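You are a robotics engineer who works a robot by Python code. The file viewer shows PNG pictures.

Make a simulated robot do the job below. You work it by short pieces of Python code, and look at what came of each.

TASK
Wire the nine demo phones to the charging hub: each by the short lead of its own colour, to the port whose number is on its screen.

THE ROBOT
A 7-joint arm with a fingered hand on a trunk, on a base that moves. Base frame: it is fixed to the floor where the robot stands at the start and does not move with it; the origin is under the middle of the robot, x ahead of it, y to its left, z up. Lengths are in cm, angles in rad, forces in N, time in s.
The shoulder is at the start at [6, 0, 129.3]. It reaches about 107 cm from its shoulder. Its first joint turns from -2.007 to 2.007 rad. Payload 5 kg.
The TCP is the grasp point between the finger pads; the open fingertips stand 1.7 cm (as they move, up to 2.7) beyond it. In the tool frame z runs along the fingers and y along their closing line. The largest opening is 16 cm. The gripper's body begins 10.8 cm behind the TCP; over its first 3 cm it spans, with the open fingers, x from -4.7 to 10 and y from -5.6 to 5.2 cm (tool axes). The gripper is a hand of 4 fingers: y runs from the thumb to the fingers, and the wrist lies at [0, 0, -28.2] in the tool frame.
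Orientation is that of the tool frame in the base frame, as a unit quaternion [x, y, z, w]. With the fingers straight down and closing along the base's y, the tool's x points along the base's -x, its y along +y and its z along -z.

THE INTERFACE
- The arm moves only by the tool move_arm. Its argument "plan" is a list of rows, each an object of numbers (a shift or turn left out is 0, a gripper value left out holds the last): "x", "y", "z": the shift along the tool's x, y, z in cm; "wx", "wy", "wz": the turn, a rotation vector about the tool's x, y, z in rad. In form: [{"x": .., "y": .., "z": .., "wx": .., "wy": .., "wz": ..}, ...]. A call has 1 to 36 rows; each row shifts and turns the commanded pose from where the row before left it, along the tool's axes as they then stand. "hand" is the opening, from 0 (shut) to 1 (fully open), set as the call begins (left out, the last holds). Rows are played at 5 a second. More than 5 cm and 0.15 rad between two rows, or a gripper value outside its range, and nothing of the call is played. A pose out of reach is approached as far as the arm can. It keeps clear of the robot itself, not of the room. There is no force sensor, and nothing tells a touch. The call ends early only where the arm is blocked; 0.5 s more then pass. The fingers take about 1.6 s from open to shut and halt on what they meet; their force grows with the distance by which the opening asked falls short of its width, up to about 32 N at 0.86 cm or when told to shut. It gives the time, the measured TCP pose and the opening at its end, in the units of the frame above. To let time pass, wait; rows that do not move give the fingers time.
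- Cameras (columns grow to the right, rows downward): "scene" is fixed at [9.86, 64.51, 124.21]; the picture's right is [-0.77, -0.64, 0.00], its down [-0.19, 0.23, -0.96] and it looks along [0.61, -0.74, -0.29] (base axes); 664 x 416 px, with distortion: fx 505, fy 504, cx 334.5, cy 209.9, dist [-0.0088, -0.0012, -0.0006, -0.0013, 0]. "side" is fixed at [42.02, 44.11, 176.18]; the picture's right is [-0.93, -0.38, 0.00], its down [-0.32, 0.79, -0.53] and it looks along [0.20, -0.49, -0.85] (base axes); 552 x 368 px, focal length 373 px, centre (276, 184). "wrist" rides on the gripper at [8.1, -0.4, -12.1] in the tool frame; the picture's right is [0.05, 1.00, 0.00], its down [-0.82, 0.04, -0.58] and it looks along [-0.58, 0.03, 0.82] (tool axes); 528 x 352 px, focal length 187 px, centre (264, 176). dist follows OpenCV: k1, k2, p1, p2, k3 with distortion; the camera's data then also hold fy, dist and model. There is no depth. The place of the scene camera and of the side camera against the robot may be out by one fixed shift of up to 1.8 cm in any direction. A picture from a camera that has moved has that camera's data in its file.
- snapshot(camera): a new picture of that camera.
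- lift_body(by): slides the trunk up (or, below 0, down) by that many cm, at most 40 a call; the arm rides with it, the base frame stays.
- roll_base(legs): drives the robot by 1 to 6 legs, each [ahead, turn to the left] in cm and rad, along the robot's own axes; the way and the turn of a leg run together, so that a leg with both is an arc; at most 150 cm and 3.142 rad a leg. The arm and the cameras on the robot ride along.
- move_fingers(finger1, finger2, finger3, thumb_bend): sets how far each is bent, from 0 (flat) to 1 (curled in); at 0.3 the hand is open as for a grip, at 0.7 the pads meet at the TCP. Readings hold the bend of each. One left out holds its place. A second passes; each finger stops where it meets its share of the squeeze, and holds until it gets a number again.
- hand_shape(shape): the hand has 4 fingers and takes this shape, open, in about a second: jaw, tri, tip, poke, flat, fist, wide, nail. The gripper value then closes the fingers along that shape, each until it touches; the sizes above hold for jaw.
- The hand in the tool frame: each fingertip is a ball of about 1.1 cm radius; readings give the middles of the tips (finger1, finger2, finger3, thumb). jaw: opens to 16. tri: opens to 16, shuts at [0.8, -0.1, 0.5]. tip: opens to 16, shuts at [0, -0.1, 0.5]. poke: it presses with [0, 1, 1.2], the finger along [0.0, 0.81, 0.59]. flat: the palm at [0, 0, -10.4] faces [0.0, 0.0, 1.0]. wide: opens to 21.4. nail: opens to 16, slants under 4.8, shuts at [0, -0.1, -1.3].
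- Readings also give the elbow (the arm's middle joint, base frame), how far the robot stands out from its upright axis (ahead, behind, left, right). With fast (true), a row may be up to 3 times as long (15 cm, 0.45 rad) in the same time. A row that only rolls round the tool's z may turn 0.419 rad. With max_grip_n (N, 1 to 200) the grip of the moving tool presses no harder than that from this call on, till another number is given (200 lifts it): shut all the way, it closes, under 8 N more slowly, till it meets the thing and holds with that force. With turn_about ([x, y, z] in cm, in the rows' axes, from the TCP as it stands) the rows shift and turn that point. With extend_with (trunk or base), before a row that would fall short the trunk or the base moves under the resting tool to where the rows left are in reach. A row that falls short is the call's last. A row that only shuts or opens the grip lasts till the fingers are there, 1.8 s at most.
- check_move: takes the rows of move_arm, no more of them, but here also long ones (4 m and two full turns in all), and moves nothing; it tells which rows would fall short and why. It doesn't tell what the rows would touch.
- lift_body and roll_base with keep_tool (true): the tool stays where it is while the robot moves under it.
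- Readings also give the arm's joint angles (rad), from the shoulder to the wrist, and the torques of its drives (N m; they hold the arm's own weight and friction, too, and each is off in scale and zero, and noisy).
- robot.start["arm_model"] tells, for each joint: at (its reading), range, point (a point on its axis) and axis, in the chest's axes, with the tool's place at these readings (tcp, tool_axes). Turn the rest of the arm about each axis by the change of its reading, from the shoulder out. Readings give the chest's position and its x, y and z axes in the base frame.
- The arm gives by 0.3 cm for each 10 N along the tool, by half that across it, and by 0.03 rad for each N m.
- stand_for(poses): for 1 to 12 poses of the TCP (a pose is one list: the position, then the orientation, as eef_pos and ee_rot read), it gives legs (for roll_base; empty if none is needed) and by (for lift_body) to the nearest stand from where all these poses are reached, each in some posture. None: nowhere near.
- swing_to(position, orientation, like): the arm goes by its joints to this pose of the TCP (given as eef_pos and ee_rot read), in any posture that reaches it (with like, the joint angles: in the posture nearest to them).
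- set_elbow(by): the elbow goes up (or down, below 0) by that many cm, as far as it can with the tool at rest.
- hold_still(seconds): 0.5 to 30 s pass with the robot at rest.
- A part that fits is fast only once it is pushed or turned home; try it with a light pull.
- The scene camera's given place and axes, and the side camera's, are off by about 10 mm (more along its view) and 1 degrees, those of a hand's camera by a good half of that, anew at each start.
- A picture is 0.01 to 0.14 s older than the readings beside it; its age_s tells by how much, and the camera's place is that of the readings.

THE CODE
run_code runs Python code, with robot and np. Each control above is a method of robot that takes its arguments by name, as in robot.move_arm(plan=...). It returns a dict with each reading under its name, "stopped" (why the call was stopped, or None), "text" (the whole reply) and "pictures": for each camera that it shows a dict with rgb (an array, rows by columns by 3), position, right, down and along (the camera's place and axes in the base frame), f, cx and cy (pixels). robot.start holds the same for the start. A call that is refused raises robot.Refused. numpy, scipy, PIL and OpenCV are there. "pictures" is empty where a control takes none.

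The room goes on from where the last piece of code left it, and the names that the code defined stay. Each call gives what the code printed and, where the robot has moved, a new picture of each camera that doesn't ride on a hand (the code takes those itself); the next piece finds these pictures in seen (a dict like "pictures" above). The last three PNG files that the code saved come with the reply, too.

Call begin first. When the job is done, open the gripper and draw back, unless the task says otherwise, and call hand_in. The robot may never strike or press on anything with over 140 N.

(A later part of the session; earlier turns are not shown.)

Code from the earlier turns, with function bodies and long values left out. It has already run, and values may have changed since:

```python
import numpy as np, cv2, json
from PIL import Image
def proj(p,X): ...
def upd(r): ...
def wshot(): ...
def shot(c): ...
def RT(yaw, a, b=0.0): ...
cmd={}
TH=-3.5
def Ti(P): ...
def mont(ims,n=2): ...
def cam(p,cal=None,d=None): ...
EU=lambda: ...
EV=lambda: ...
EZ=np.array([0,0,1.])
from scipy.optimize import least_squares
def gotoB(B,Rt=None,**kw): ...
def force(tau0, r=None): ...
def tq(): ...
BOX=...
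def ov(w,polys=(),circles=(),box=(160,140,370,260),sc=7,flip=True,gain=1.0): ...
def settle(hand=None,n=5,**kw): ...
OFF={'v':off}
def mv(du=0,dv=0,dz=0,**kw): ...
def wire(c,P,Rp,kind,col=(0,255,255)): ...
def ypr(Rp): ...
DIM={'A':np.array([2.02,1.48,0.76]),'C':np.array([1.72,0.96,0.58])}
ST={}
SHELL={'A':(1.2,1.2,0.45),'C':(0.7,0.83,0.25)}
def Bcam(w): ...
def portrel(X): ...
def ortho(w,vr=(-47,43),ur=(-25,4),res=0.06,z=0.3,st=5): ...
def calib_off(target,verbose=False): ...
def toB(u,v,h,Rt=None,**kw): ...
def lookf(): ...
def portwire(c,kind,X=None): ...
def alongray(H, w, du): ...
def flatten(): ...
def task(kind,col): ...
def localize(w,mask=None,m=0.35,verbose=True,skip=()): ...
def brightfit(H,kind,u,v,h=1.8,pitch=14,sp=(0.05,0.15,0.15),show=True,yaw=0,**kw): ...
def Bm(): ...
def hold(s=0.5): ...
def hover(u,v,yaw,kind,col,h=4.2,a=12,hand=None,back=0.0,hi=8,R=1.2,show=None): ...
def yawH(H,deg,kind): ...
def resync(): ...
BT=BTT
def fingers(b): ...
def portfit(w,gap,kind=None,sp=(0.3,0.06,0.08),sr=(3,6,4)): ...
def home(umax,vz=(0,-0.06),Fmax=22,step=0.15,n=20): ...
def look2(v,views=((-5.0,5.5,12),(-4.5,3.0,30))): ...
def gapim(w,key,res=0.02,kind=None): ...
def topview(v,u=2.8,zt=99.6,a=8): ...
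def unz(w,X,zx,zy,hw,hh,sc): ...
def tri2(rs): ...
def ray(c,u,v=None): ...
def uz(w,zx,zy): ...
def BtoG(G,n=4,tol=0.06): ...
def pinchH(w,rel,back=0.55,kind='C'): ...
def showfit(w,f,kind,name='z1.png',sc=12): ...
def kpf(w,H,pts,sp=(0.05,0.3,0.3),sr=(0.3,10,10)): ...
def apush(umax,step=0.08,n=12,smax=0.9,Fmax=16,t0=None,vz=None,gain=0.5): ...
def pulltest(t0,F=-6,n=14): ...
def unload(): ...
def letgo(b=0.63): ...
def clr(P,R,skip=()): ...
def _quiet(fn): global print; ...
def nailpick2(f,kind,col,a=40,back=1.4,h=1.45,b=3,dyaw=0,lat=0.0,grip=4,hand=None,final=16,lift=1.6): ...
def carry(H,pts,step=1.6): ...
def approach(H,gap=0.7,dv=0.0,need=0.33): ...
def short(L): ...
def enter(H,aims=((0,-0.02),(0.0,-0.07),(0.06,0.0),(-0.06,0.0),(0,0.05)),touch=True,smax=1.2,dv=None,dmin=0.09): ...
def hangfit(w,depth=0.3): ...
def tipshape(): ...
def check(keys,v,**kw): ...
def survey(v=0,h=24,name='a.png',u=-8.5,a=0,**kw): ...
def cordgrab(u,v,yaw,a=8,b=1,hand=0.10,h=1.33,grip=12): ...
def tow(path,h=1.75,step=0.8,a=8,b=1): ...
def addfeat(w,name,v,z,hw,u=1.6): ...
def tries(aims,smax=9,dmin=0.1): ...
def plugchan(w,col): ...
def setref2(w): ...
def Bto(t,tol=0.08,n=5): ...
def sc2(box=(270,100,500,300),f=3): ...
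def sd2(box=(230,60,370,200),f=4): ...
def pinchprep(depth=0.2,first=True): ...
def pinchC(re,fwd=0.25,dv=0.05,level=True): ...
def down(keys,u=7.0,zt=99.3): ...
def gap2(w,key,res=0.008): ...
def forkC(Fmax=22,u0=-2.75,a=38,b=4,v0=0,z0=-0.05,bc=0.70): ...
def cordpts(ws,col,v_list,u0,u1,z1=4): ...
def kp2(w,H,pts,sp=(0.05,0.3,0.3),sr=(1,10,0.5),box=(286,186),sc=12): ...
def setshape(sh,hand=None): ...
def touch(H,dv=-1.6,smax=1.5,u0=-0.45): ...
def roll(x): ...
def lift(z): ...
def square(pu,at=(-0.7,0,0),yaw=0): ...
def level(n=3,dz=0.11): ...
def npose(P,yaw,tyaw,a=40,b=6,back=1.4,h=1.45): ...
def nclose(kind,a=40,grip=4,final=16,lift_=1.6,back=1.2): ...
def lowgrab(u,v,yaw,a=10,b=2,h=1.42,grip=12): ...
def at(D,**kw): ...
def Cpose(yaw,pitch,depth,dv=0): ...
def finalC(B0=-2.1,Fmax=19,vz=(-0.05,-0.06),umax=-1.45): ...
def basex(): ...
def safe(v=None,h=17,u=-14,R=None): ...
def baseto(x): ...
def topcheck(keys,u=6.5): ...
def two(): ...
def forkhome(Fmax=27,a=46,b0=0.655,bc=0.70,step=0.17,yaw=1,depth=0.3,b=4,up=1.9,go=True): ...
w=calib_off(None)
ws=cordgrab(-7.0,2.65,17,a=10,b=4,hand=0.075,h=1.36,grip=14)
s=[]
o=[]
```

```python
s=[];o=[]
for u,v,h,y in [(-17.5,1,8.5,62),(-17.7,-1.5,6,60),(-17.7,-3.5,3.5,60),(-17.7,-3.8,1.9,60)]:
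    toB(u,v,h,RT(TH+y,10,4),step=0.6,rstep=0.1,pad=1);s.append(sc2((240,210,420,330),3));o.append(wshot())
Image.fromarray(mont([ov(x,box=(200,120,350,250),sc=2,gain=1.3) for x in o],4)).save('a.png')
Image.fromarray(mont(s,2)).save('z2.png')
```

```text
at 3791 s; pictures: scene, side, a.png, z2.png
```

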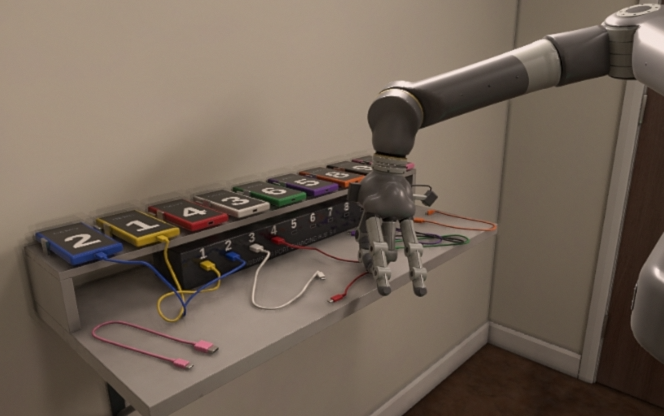

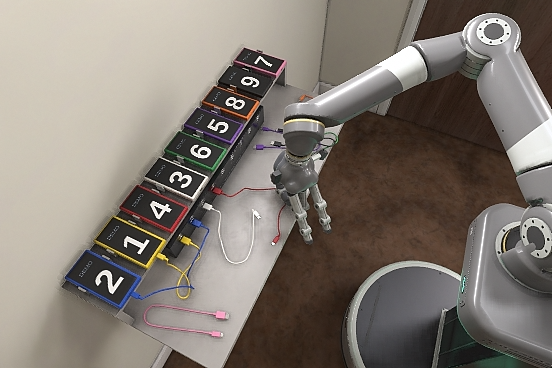

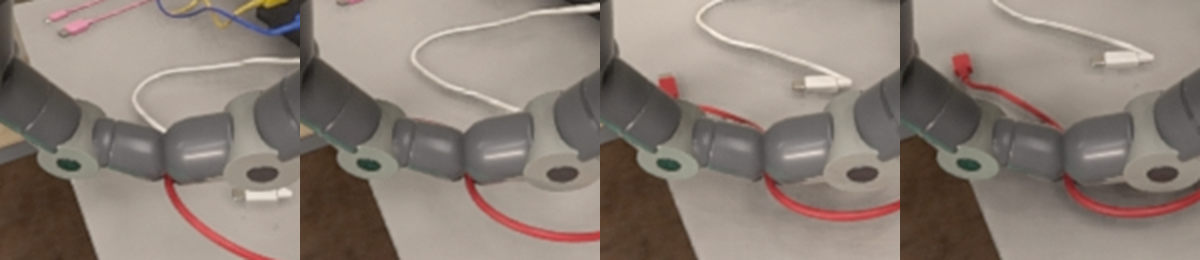

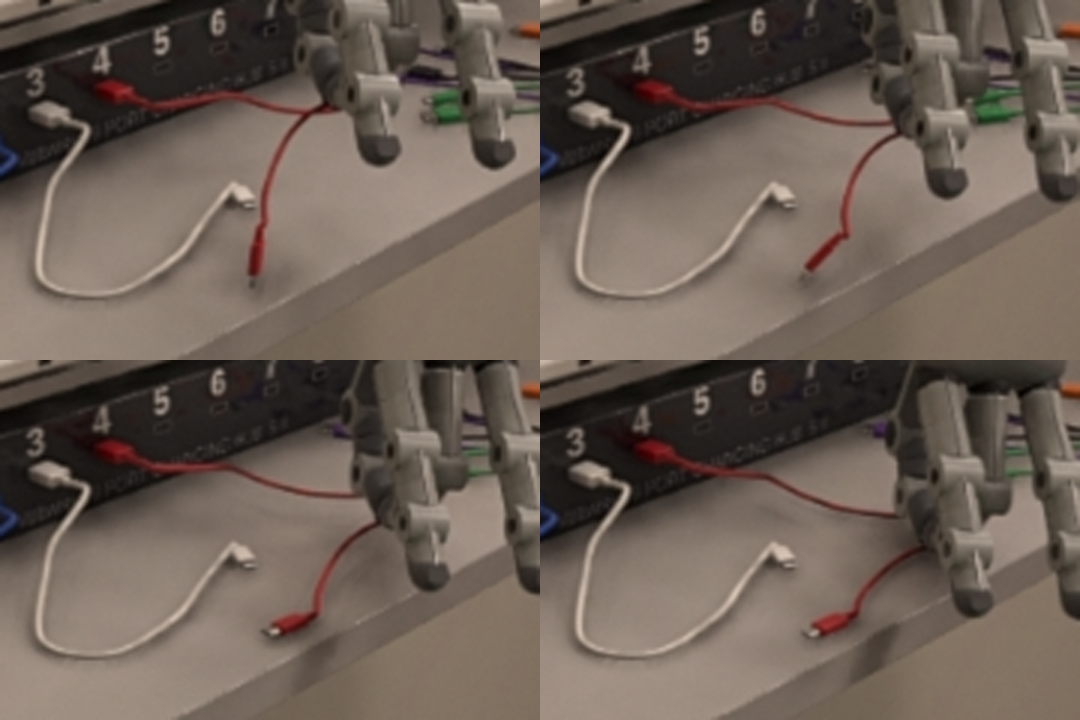

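```python
toB(-16.8,-4.6,1.7,RT(TH+52,10,4),step=0.5,rstep=0.06,pad=1);o=[wshot()]
settle(0.03,max_grip_n=8);settle(0.085,max_grip_n=14);flatten();o.append(wshot())
toB(-16.8,-4.6,6,step=1,pad=1);toB(-17,5,7,RT(TH+65,12,4),step=1.5,pad=1);hold();w=calib_off(None)
Image.fromarray(mont([ov(x,box=(200,120,350,250),sc=3,gain=1.3) for x in o],2)).save('a.png')
Image.fromarray(ortho(w,vr=(-8,14),ur=(-23,-7),res=0.025,st=2,z=0.3)).save('z1.png')
Image.fromarray(sc2((240,210,420,330),5)).save('z2.png')
```

```text
idle [2.95, 12.81, -1.84] [-3.01, 12.7, -1.54]
at 3800 s; pictures: scene, side, a.png, z1.png, z2.png
```

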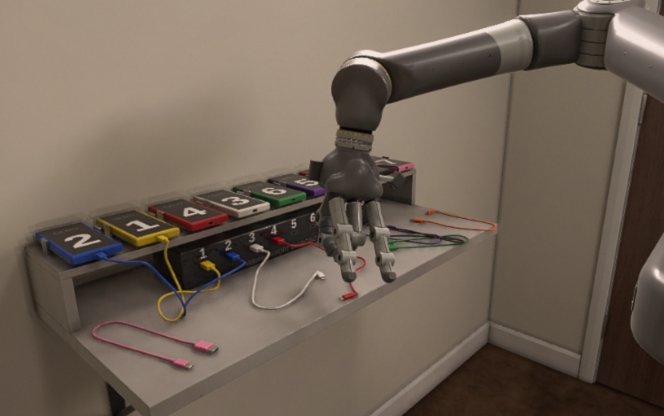

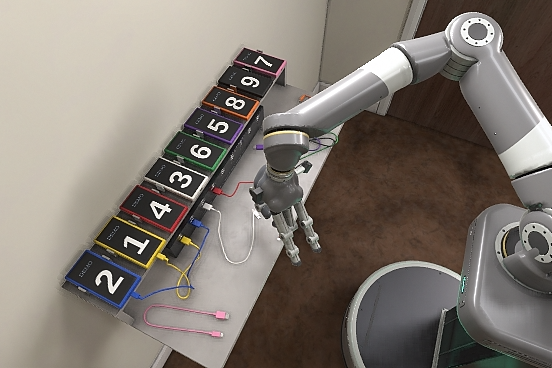

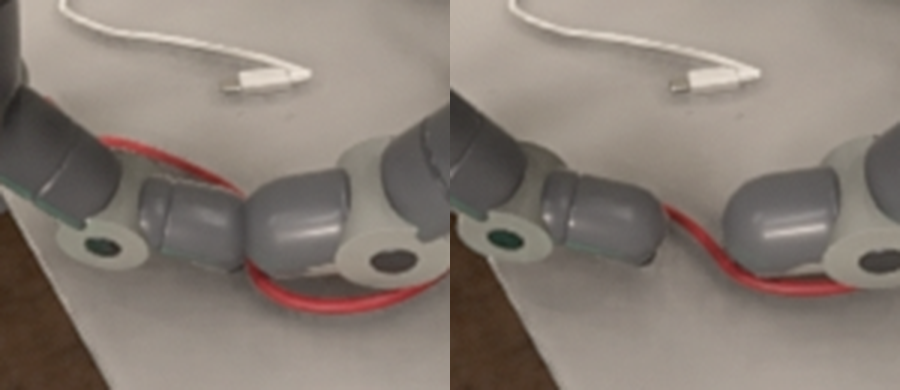

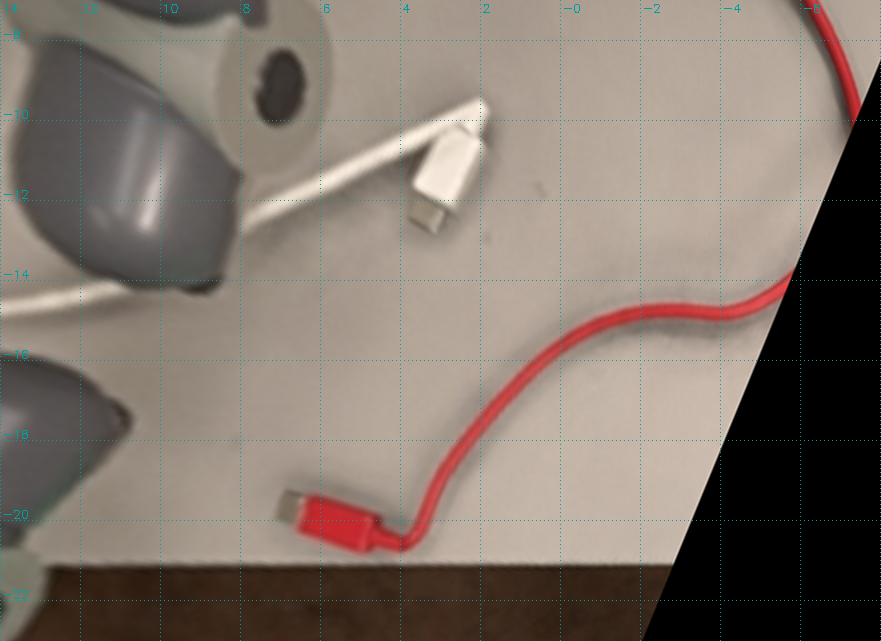

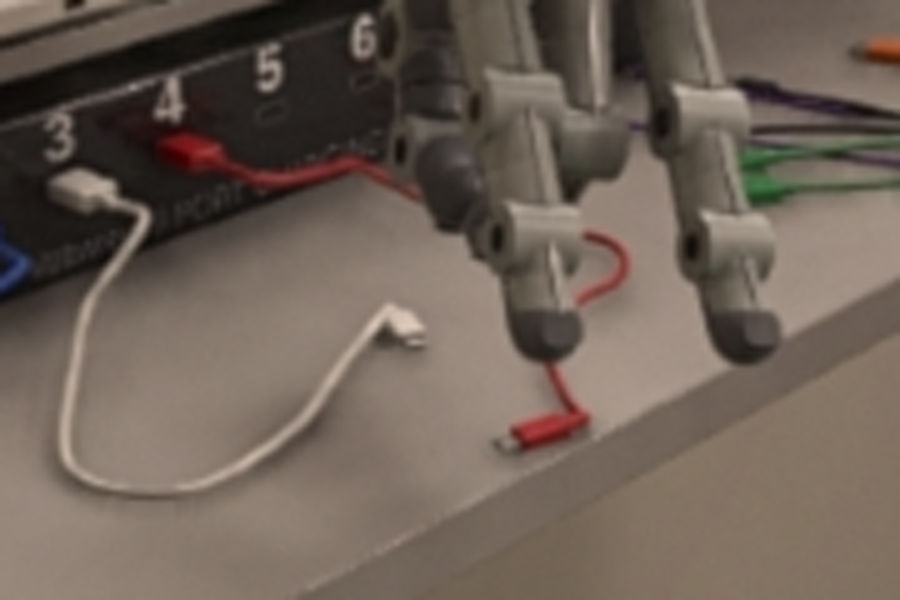

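```python
task('C','red');w,f=hover(-20.1,5.5,76,'C','red',hand=0.085,show=True);flatten()
H=nailpick2(f,'C','red',a=38,b=2,back=0.9,h=1.36,hand=0.085,final=14)
Image.fromarray(sc2((260,210,440,330),5)).save('z1.png')
```

```text
hover [-20.07   5.42  85.38] [71.48 -0.   -0.  ] rms 0.16 n 40 dx [-0.   -0.    0.   -0.    0.   -0.03]
  idle [3.09, 12.99, -1.8] [-3.02, 12.54, -1.57]
  err [ 0.03 -0.04 -0.68] k 2 Fz 1 n 38 0.55
  err [-0.04 -0.07  0.07] k 2 Fz -1 n 33 0.68
  idle [2.99, 12.17, -1.28] [-2.97, 12.45, -1.49]
  gap 1.03 [-0.02  1.14 -1.13] [ 0.04 -1.49 -1.22]
at 3821 s; pictures: scene, side, z2.png, a.png, z1.png
```

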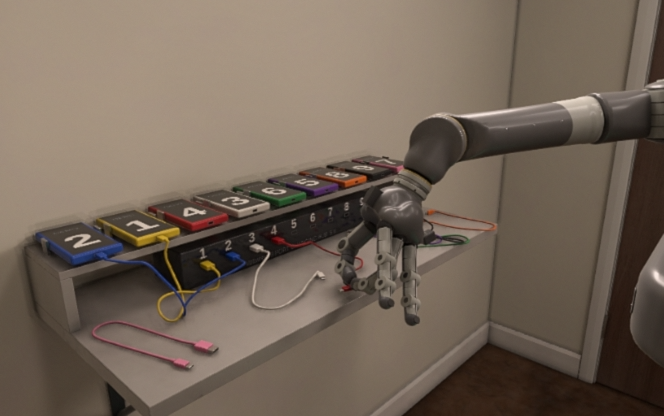

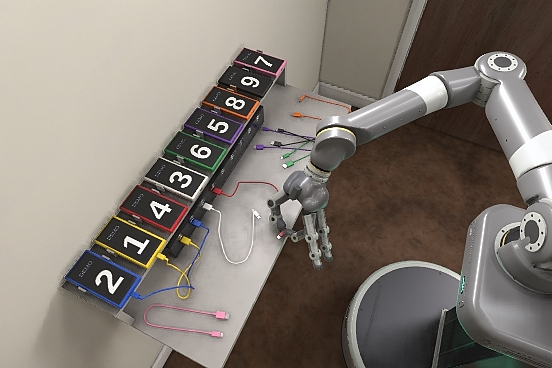

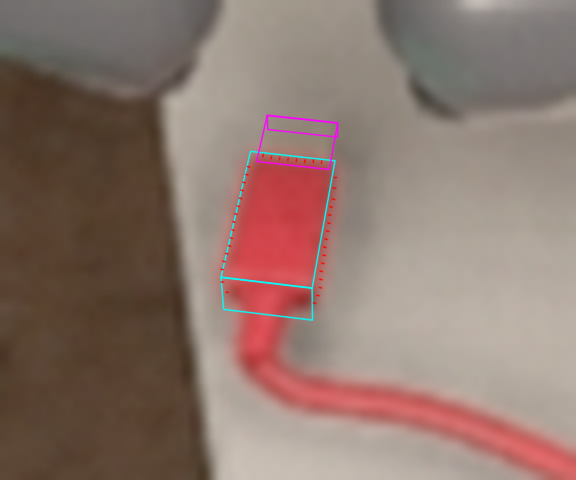

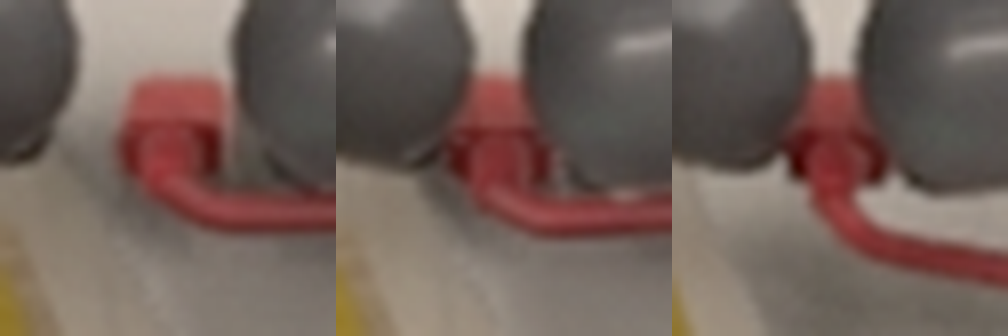

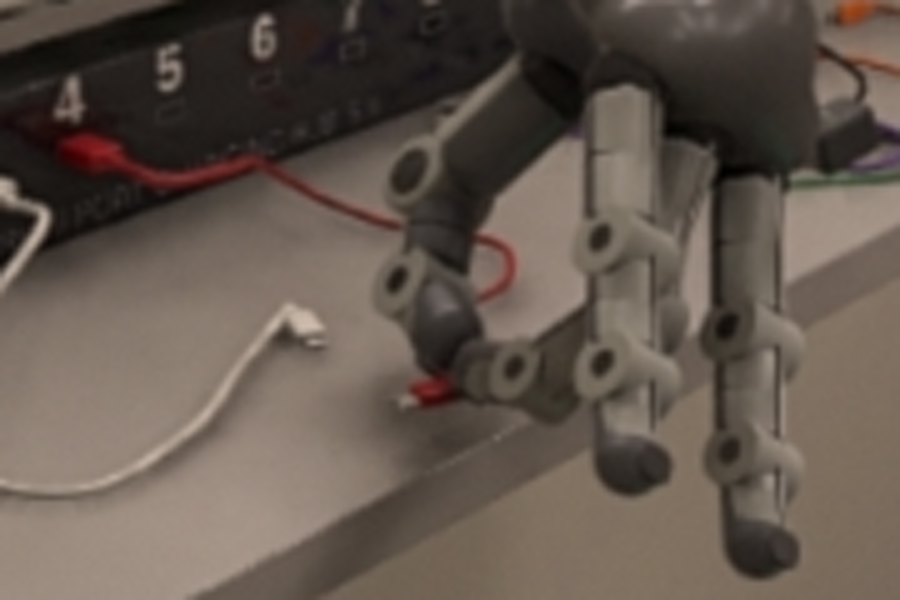

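```python
carry(H,[(-18,6,6,65),(-14,7,7,30),(-11,8,6,0)],step=1.2);calib_off(None)
H=brightfit(H,'C',-9,8,h=2.6,pitch=14,sp=(0.05,0.2,0.15),sr=(5,4,6));wb=ST['wb'];print(H[0],ypr(RT(TH,38)*H[1]))
Image.fromarray(sc2((200,190,400,320),5)).save('z2.png')
```

```text
edges {'left': (0.11, 4), 'right': (0.12, 2), 'botL': (-0.02, 2), 'botR': (-0.02, 2), 'rearL': (0.53, 3), 'rearR': (-0.2, 2), 'tip': (0.0, 3)}
 [-9.09  7.94 87.8 ] [  0.05 -13.78   1.01] rms 0.36 n 18 dx [-0.   -0.04 -0.03  1.05 -0.13  0.15]
[ 0.01 -0.11  0.1 ] [0.15 0.13 0.05]
at 3828 s; pictures: scene, side, z1.png, z2.png
```

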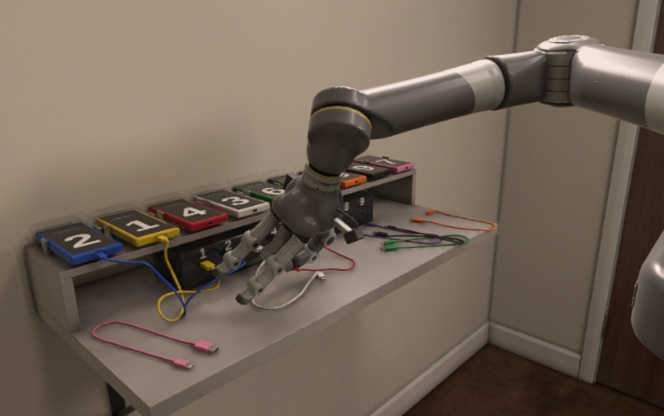

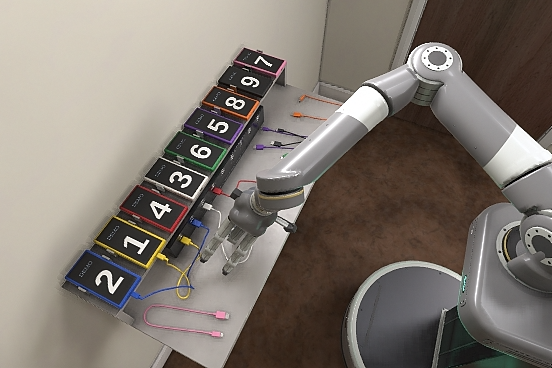

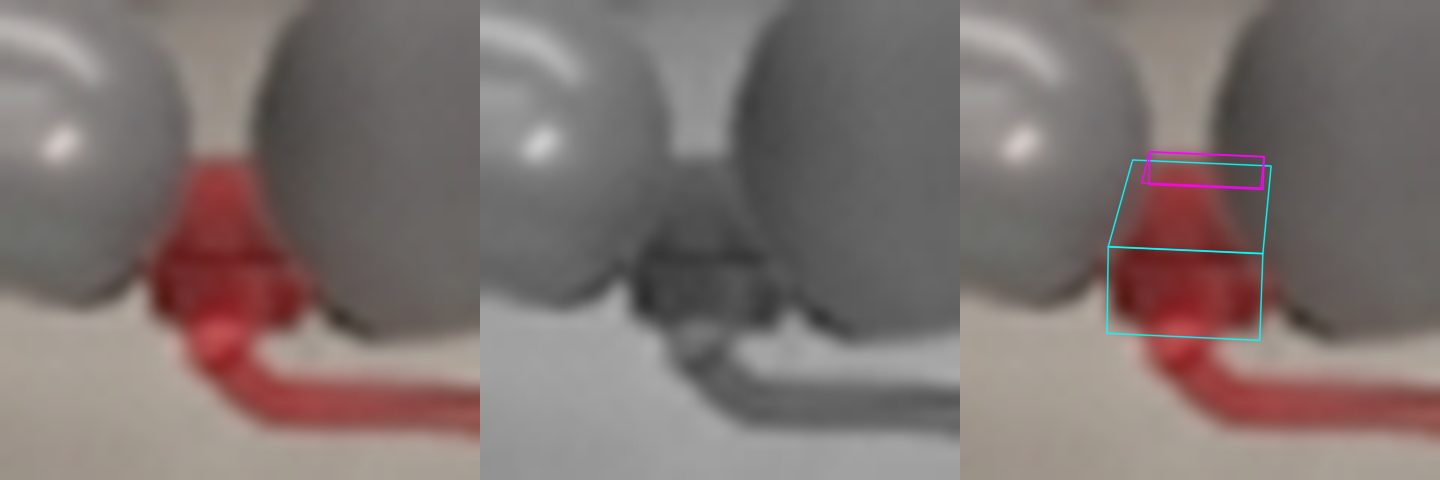

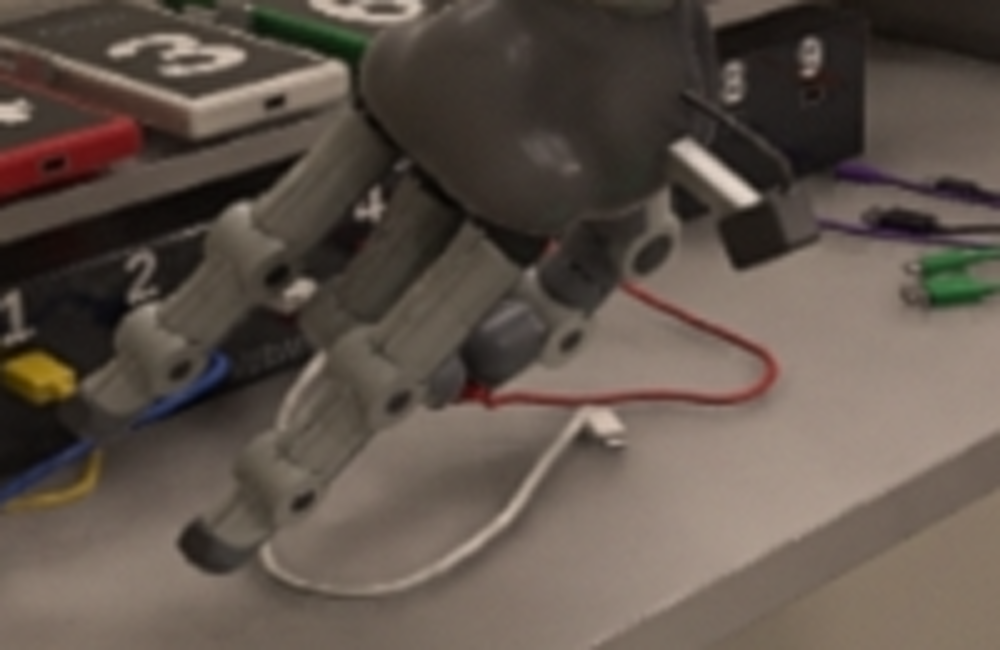

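```python
H=alongray(yawH(H,0.6,'C'),wb,0.3)
carry(H,[(-11,9,8,0),(-10,15,12.5,0),(-5,16,12,0)],step=1.2);calib_off(None)
res=enter(H,aims=((-0.03,-0.05),(0.04,-0.05),(-0.1,-0.05)),smax=9,dmin=0.08);print(res)
Image.fromarray(sc2((120,170,320,300),5)).save('z2.png')
```

```text
tool b,a,yaw [-0.3 37.9 -0.7] pitch 0 {}
  at [-0.58 -1.21 -0.09] 8 [ 0.  -0.1 -0.2]
  fine r [-0.42 -1.16 -0.04]
  flat stall -0.28 -0.19 -0.09 -0.00 -0.05 | v,z -1.16 -0.08 -> -1.12 -0.05 | slip -0.2 -0.0
  fine rmmmmm [-0.31 -0.07 -0.04]
  port far -0.19 -0.11 -0.04 0.03 -0.02 0.12 0.17 0.21 0.29 0.36 0.44 0.49 0.60 | v,z -0.06 -0.07 -> 0.06 -0.25 | slip -0.4 0.8
in
at 3853 s; pictures: scene, side, a.png, z2.png
```

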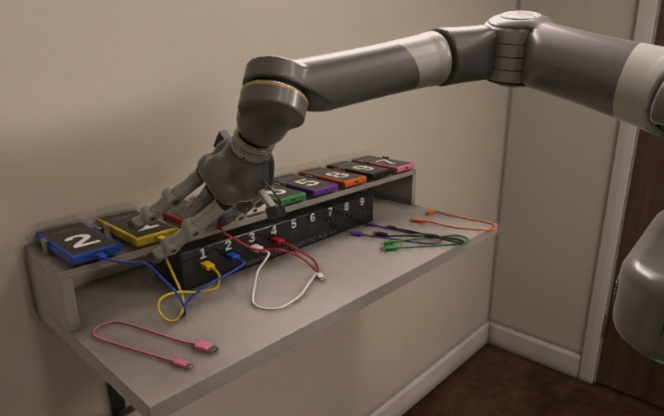

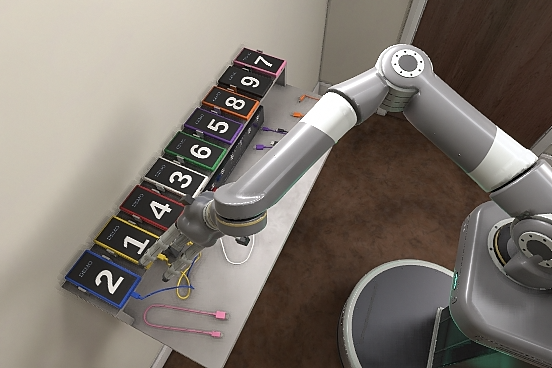

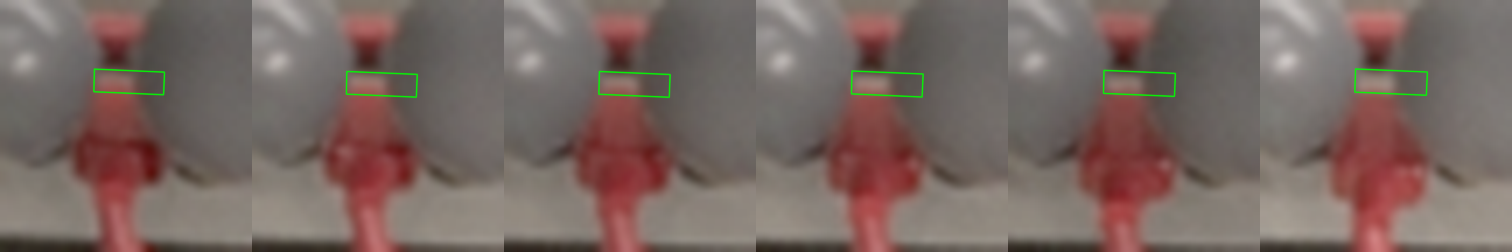

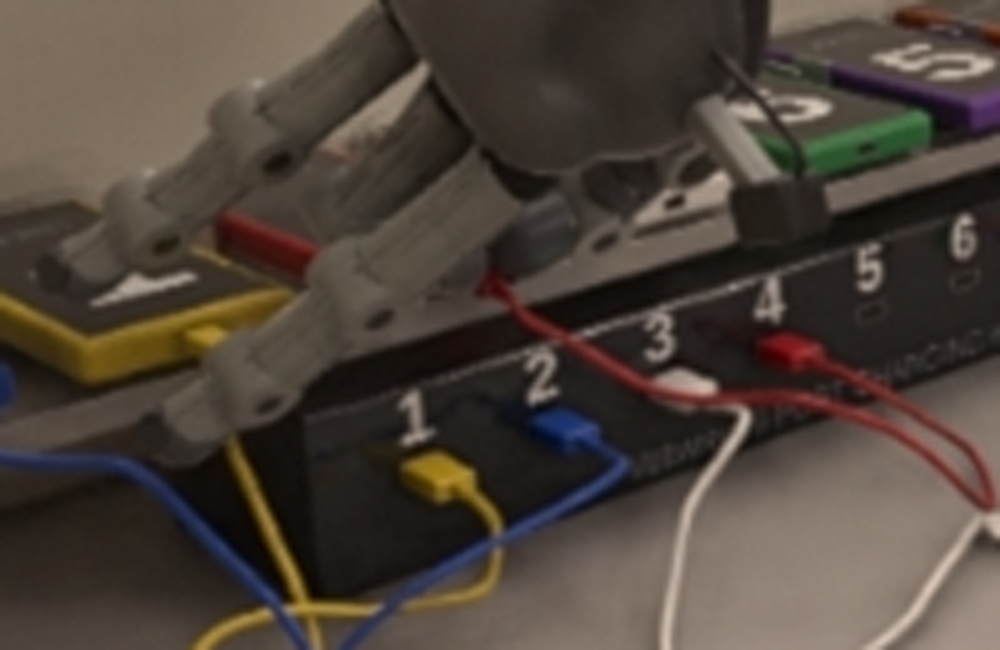

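```python
o=[];w,e=lookf();o.append(w);t0=tq();print(e.round(2))
for dv,dz in [(0,0.15),(-0.22,0),(0.44,0),(-0.25,0)]:
    mv(0.0,dv,dz,check=False);hold();w,e=lookf();o.append(w);print(e.round(2),force(t0).round(1))
Image.fromarray(mont([ov(x,portwire(cam(x),'C'),box=(252,150,282,184),sc=10,gain=1.5) for x in o],5)).save('a.png')
```

```text
[ 0.6   0.06 -0.25]
[ 0.61  0.04 -0.1 ] [-0.3  0.2  0.1]
[ 0.46 -0.1  -0.03] [-2.1 -1.8 -0.7]
[ 0.6   0.14 -0.11] [-0.2  1.8 -0.3]
[ 0.55 -0.03 -0.03] [-2.5 -2.9  0.7]
at 3857 s; pictures: scene, side, a.png
```

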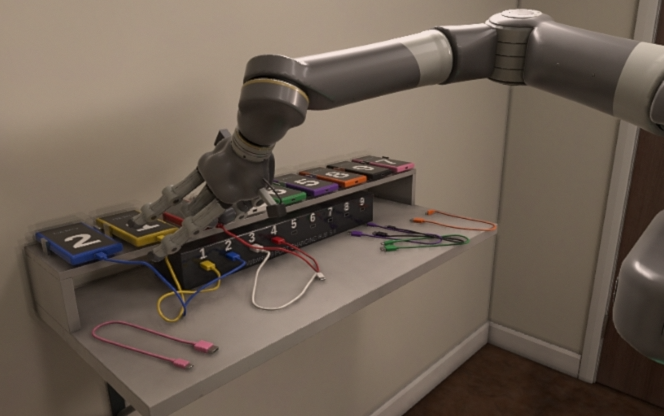

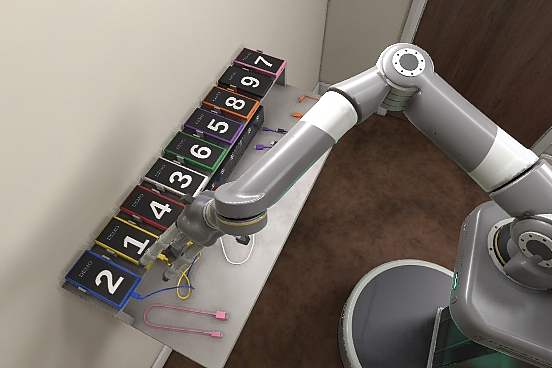

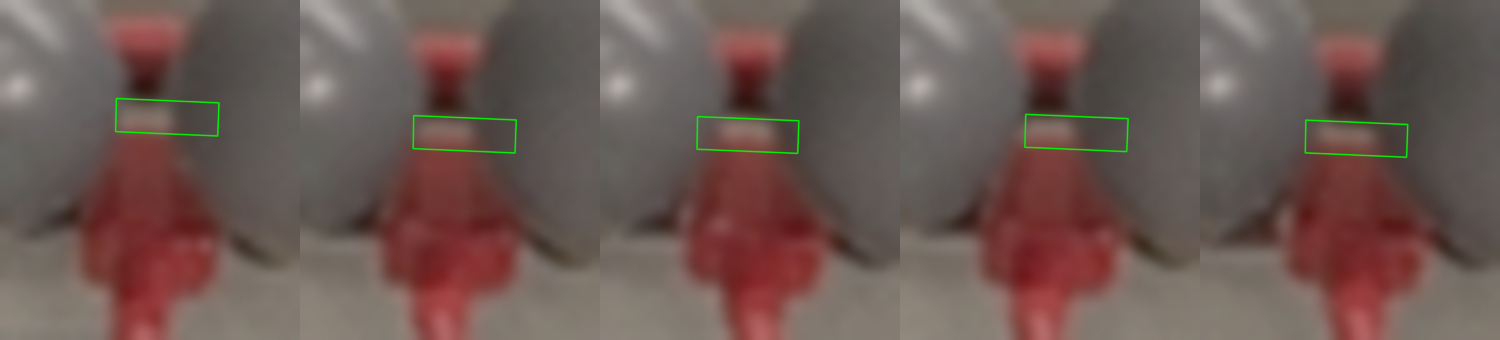

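```python
mv(0.08,0.05,0,check=False);roll(0.1);unload();o=[wshot()];settle(0.075);o.append(wshot());flatten();o.append(wshot())
mv(-0.1,0,1.2,check=False,step=0.6);o.append(wshot());mv(-2,0,1.5,step=1.2);o.append(wshot())
Image.fromarray(mont([ov(x,box=(246,130,288,190),sc=7,gain=1.5) for x in o],5)).save('a.png')
```

```text
idle [2.95, 12.57, -1.61] [-2.93, 12.45, -1.38]
at 3865 s; pictures: scene, side, a.png
```

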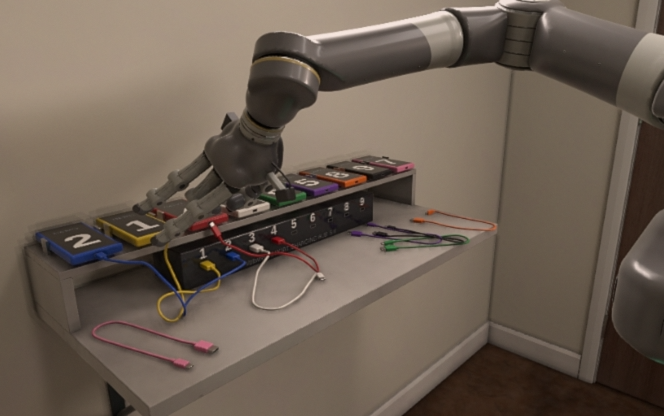

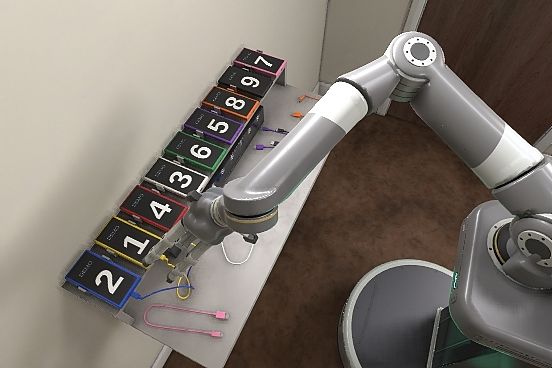

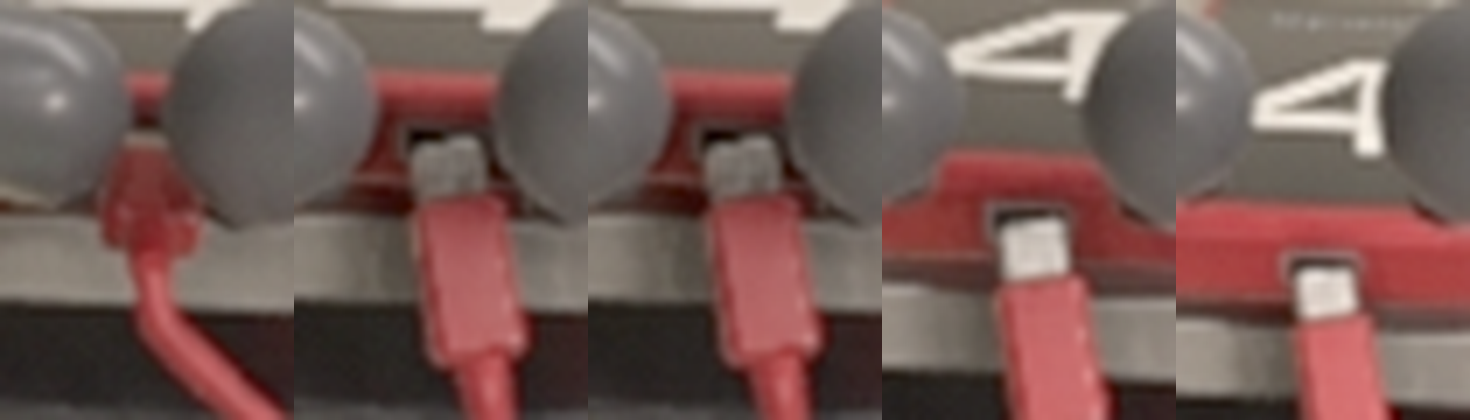

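```python
hold();w=calib_off(None);localize(w,skip=ST['skip'],verbose=False);c=cam(w);print(portrel(Bcam(w)))
u_,v_=np.int32(proj(c,ST['port']));bx=(u_-25,v_-48,u_+20,v_+12)
ims=[ov(w,[],box=bx,sc=8,gain=1.5)]
for yw,pt in [(6,-35),(6,-48)]:
    P,Rq=Cpose(yw,pt,0.0,-0.05);ims.append(ov(w,portwire(c,'C')+wire(c,P,Rq,'C'),box=bx,sc=8,gain=1.5))
Image.fromarray(mont(ims,3)).save('z1.png')
Image.fromarray(sc2((190,205,260,255),12)).save('z2.png')
```

```text
[-4.22 -0.03  3.79]
at 3866 s; pictures: scene, side, z1.png, z2.png
```

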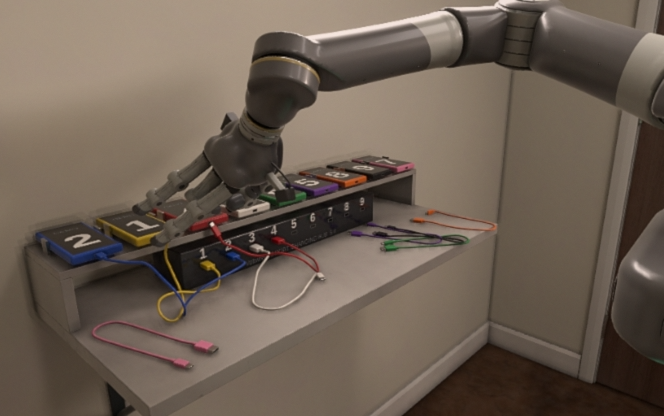

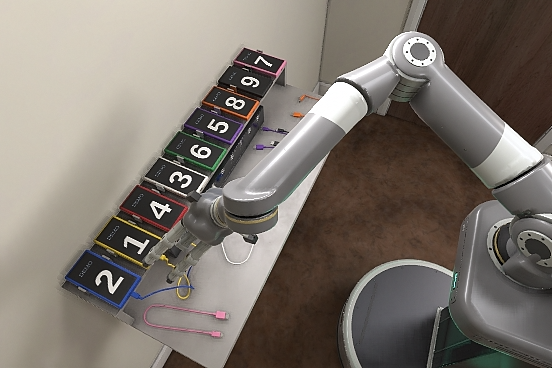

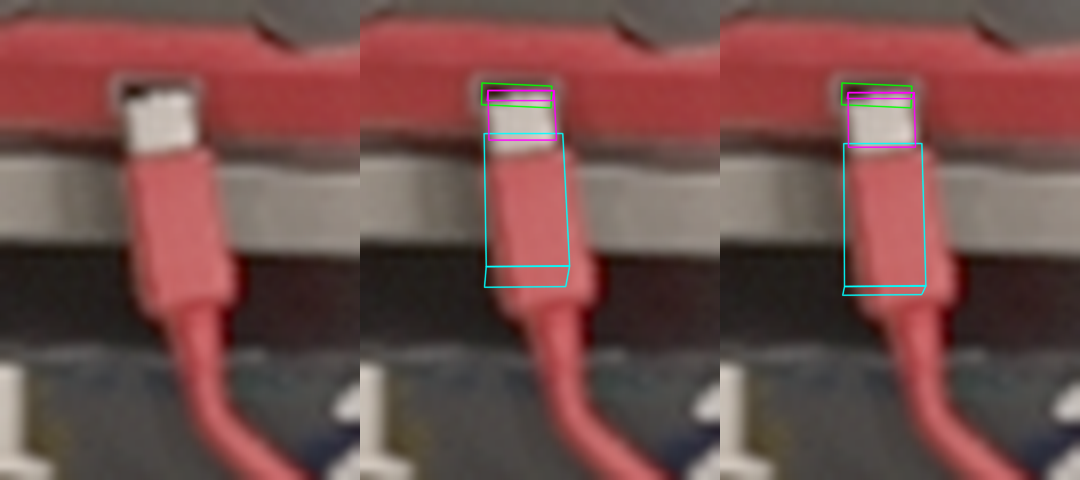

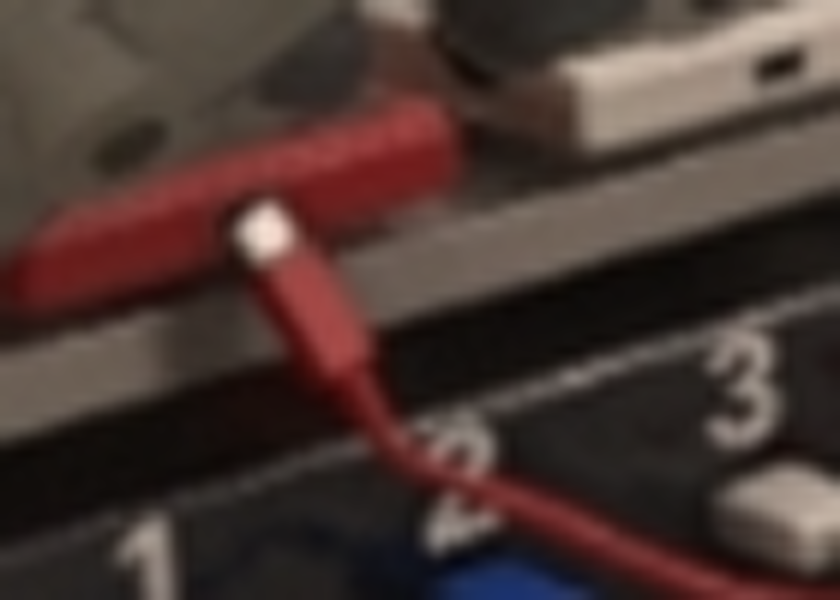

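```python
mv(-6,0,2,step=1.5);safe(h=17,u=-12);baseto(0)
upd(robot.move_arm(plan=[{}],max_grip_n=32));setshape('tip',0.12);flatten()
print({k:np.round(v,2) for k,v in BOX.items()},Ti(ST['port']))
for yw,a,b in [(1,38,4),(8,38,8),(12,38,8),(12,45,8),(8,30,8)]:
    R_=RT(TH+yw,a,b);print(yw,a,b,[clr(ST['port']+p[0]*EU()+p[1]*EV()+p[2]*EZ-R_.apply(BT),R_) for p in [(-1.75,-0.5,-1.6),(-1.7,0,0)]])
R_=RT(TH+8,38,8);gotoB(ST['port']+(-8)*EU()+3*EZ,R_,step=2,pad=1);calib_off(None)
gotoB(ST['port']+(-3.8)*EU()+1.0*EZ-0.8*EV()-OFF['v'],R_,step=1.2,pad=1);hold();w=calib_off(None);localize(w,skip=ST['skip'],verbose=False);c=cam(w);print(portrel(Bcam(w)))
u_,v_=np.int32(proj(c,ST['port']));bx=(u_-25,v_-48,u_+20,v_+12)
ims=[ov(w,[],box=bx,sc=8,gain=1.5)]
for yw,pt,d in [(18,-42,-0.2),(22,-50,-0.2)]:
    P,Rq=Cpose(yw,pt,d,-0.03);ims.append(ov(w,portwire(c,'C')+wire(c,P,Rq,'C'),box=bx,sc=8,gain=1.5))
Image.fromarray(mont(ims,3)).save('z1.png')
```

```text
idle [2.95, 12.6, -1.59] [-2.97, 11.91, -0.96]
{'table': array([-21.4,  18. , -45.1,  40.5,  83.1,  85.1]), 'hub': array([  1.3 ,   9.  , -27.25,  22.35,  85.18,  91.9 ]), 'shelf': array([  1.6,  18. , -45.1,  40.5,  93.6,  94.8]), 'phones': array([  1.3,  18. , -43.4,  39. ,  94.8,  96.6]), 'legL': array([ 1.6, 18. , 39. , 40.5, 85.2, 94. ]), 'legR': array([  1.6,  18. , -45.1, -43.6,  85.2,  94. ]), 'wall': array([  17,   30, -200,  200,    0,  300]), 'trunk': array([-200,  -59,  -25,   25,    0,  130]), 'plug HP1': array([-1.74,  1.26, 17.54, 19.04, 88.58, 89.38]), 'plug Pyellow': array([-1.5 ,  1.25, 25.19, 26.19, 95.41, 96.11]), 'plug Pblue': array([-1.42,  1.33, 34.62, 35.62, 95.36, 96.06]), 'plug HP3': array([-1.71,  1.29,  7.17,  8.67, 88.55, 89.35]), 'plug HP4': array([-1.71,  1.29,  1.97,  3.47, 88.54, 89.34]), 'plug HP2':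 array([-1.73,  1.27, 12.37, 13.87, 88.57, 89.37])} [ 1.28 16.3  95.75]
1 38 4 [{'shelf/thumb': 0.91, 'phones/f3': 0.46, 'plug Pyellow/f3': 1.29}, {'shelf/thumb': 1.05, 'phones/thumb': 0.56}]
8 38 8 [{'hub/thumb': 1.46, 'shelf/thumb': 0.72, 'phones/thumb': 0.6}, {'shelf/thumb': 0.84, 'phones/thumb': 0.37}]
12 38 8 [{'hub/thumb': 1.4, 'shelf/thumb': 0.61, 'phones/thumb': 0.51}, {'shelf/thumb': 0.74, 'phones/thumb': 0.26}]
12 45 8 [{'hub/thumb': 1.4, 'shelf/thumb': 0.62, 'phones/thumb': 0.52}, {'shelf/thumb': 0.75, 'phones/thumb': 0.27}]
8 30 8 [{'hub/thumb': 1.46, 'shelf/thumb': 0.71, 'phones/thumb': 0.59}, {'shelf/thumb': 0.83, 'phones/thumb': 0.36}]
[-3.8  -0.84  1.04]
at 3887 s; pictures: scene, side, z1.png
```

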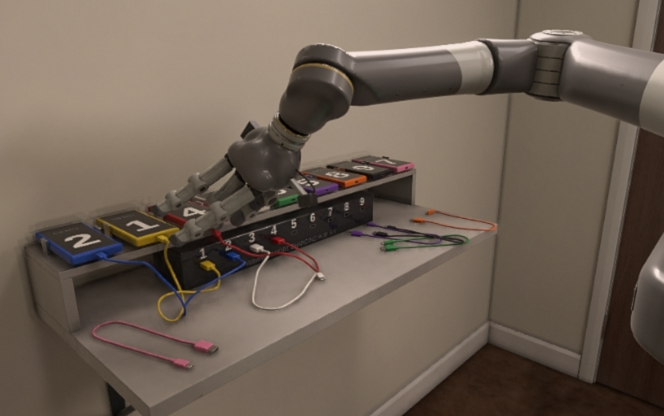

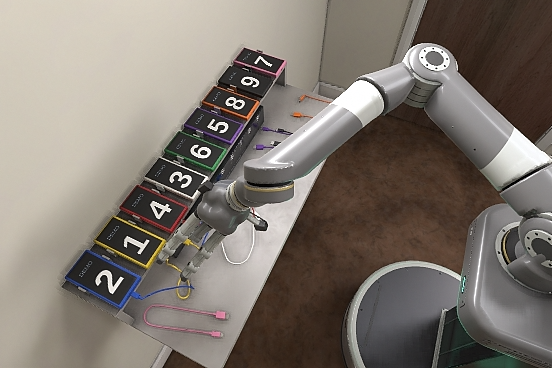

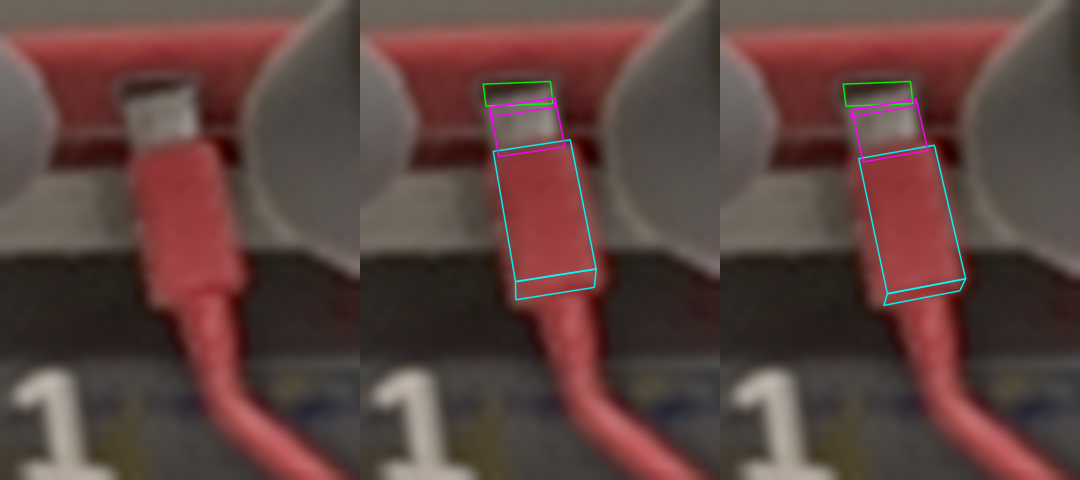

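```python
sS=shot('scene')
def res_(x):
    P,Rq=Cpose(x[0],x[1],x[2],x[3]);Lh=DIM['C'][0]/2
    tipt=P+Rq.apply([Lh+SHELL['C'][0],0,0.1]);rt=P+Rq.apply([-Lh,0,0.1]);tc=P+Rq.apply([Lh+SHELL['C'][0]*0.6,0,0.1])
    f=lambda X:(np.array([bx[2],bx[3]])-proj(c,X))*8
    return np.concatenate([(f(tipt)-[160,92])/4,(f(rt)-[198,296])/4,((proj(sS,rt)-proj(sS,tc))*12-[83,140])/8,[x[2]/0.15,x[3]/0.08]])
sol=least_squares(res_,[18,-45,0,0]);print(sol.x.round(2),sol.fun.round(1))
P,Rq=Cpose(*sol.x);print(portrel(P).round(2),portrel(P+Rq.apply([-0.86,0,0])).round(2))
Image.fromarray(ov(w,portwire(c,'C')+wire(c,P,Rq,'C'),box=bx,sc=8,gain=1.5)).save('z1.png')
```

```text
[ 21.4  -59.25  -0.09  -0.01] [ 0.2  1.8 -0.2 -1.8 -1.1 -1.  -0.6 -0.1]
[-0.79 -0.32 -1.42] [-1.2  -0.48 -2.16]
at 3887 s; pictures: z1.png
```

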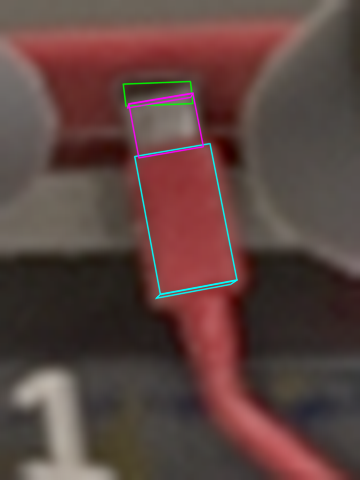

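```python
t=np.array([-1.38,-0.45,-1.85])
for yw,a,b in [(8,38,6),(5,38,6),(8,44,6)]:
    R_=RT(TH+yw,a,b);print(yw,a,b,clr(ST['port']+t[0]*EU()+t[1]*EV()+t[2]*EZ-R_.apply(BT),R_))
gotoB(cmd['P']+cmd['R'].apply(BT),RT(TH+7,40,5),pad=1)
w=Bto(t+[-1.5,0,1.0],tol=0.15,n=3);o=[w];w=Bto(t+[-0.4,0,0.25],tol=0.1,n=3);o.append(w);w=Bto(t,tol=0.07);o.append(w)
Image.fromarray(mont([ov(x,portwire(cam(x),'C'),box=(240,140,290,205),sc=7,gain=1.6) for x in o],3)).save('a.png')
```

```text
8 38 6 {'hub/thumb': 1.09, 'shelf/thumb': 0.35, 'phones/thumb': 0.39, 'plug Pyellow/f3': 1.41}
5 38 6 {'hub/thumb': 1.13, 'shelf/thumb': 0.43, 'phones/thumb': 0.46, 'plug Pyellow/f3': 1.4}
8 44 6 {'hub/thumb': 1.08, 'shelf/thumb': 0.36, 'phones/thumb': 0.4, 'plug Pyellow/f3': 1.49}
  B [-2.94 -0.42 -0.85] ['H1', 'H2', 'H3', 'H5', 'HP5', 'Pgreen']
  B [-1.86 -0.43 -1.66] ['H1', 'H2', 'H3', 'H5', 'HP5']
  B [-1.36 -0.4  -1.81] ['H1', 'H2', 'H3', 'HP5']
at 3891 s; pictures: scene, side, a.png
```

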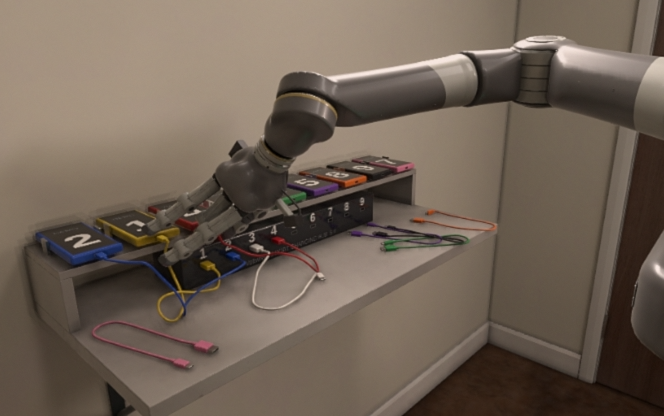

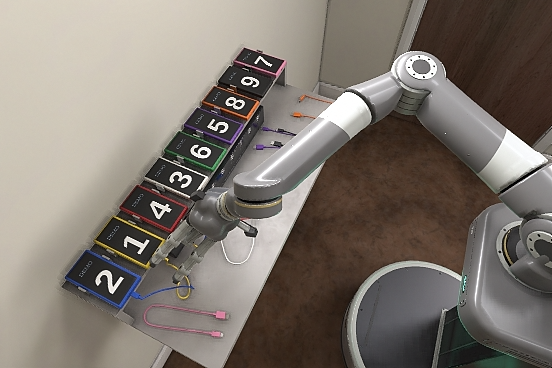

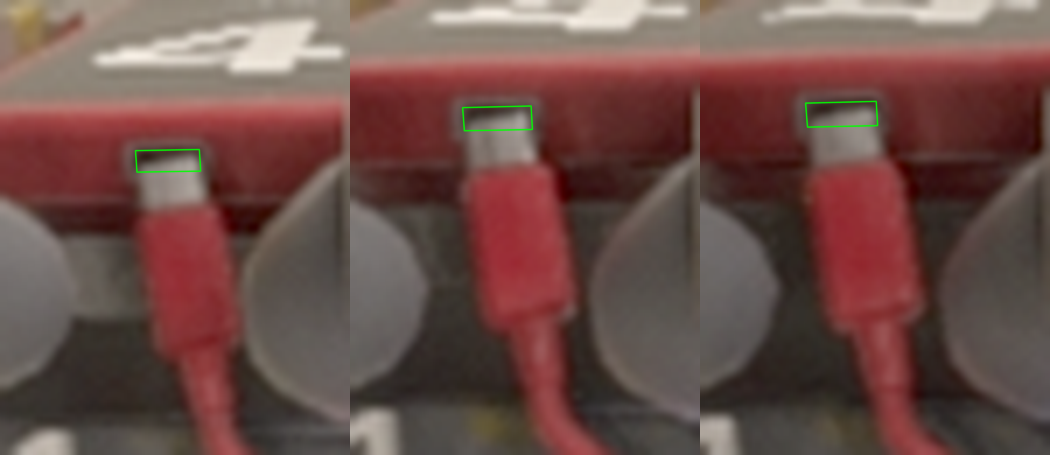

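```python
r=settle(0.0,max_grip_n=5,n=8);flatten();w=wshot();localize(w,skip=ST['skip'],verbose=False);o=[w];b=portrel(Bcam(w));print(b.round(2),'gap %.2f'%(w['tips'][1][1]-w['tips'][3][1]))
r0=np.hypot(b[0],b[2]);th0=np.degrees(np.arctan2(-b[2],-b[0]));v0=b[1];t0=tq()
for i,th in enumerate([th0,th0-8,th0-16]):
    rr=r0-0.12-0.04*i;t=np.array([-rr*np.cos(np.radians(th)),v0*(0.75-0.12*i),-rr*np.sin(np.radians(th))]);d=t-b
    mv(*d,check=False,step=0.3,pad=1);w=wshot();localize(w,skip=ST['skip'],verbose=False);b=portrel(Bcam(w));o.append(w);print(t.round(2),b.round(2),force(t0).round(1))
Image.fromarray(mont([ov(x,portwire(cam(x),'C'),box=(244,140,290,205),sc=7,gain=1.6) for x in o],4)).save('a.png')
```

```text
idle [2.96, 11.98, -0.95] [-3.05, 12.13, -1.1]
[-1.31 -0.37 -1.87] gap 3.00
[-1.24 -0.28 -1.77] [-1.28 -0.35 -1.85] [-0.1  0.1  1.9]
[-1.45 -0.23 -1.55] [-1.43 -0.18 -1.62] [ 0.6 -0.7  2.3]
[-1.62 -0.19 -1.31] [-1.6  -0.3  -1.05] [-1.8 -1.5  0.5]
at 3902 s; pictures: scene, side, a.png
```

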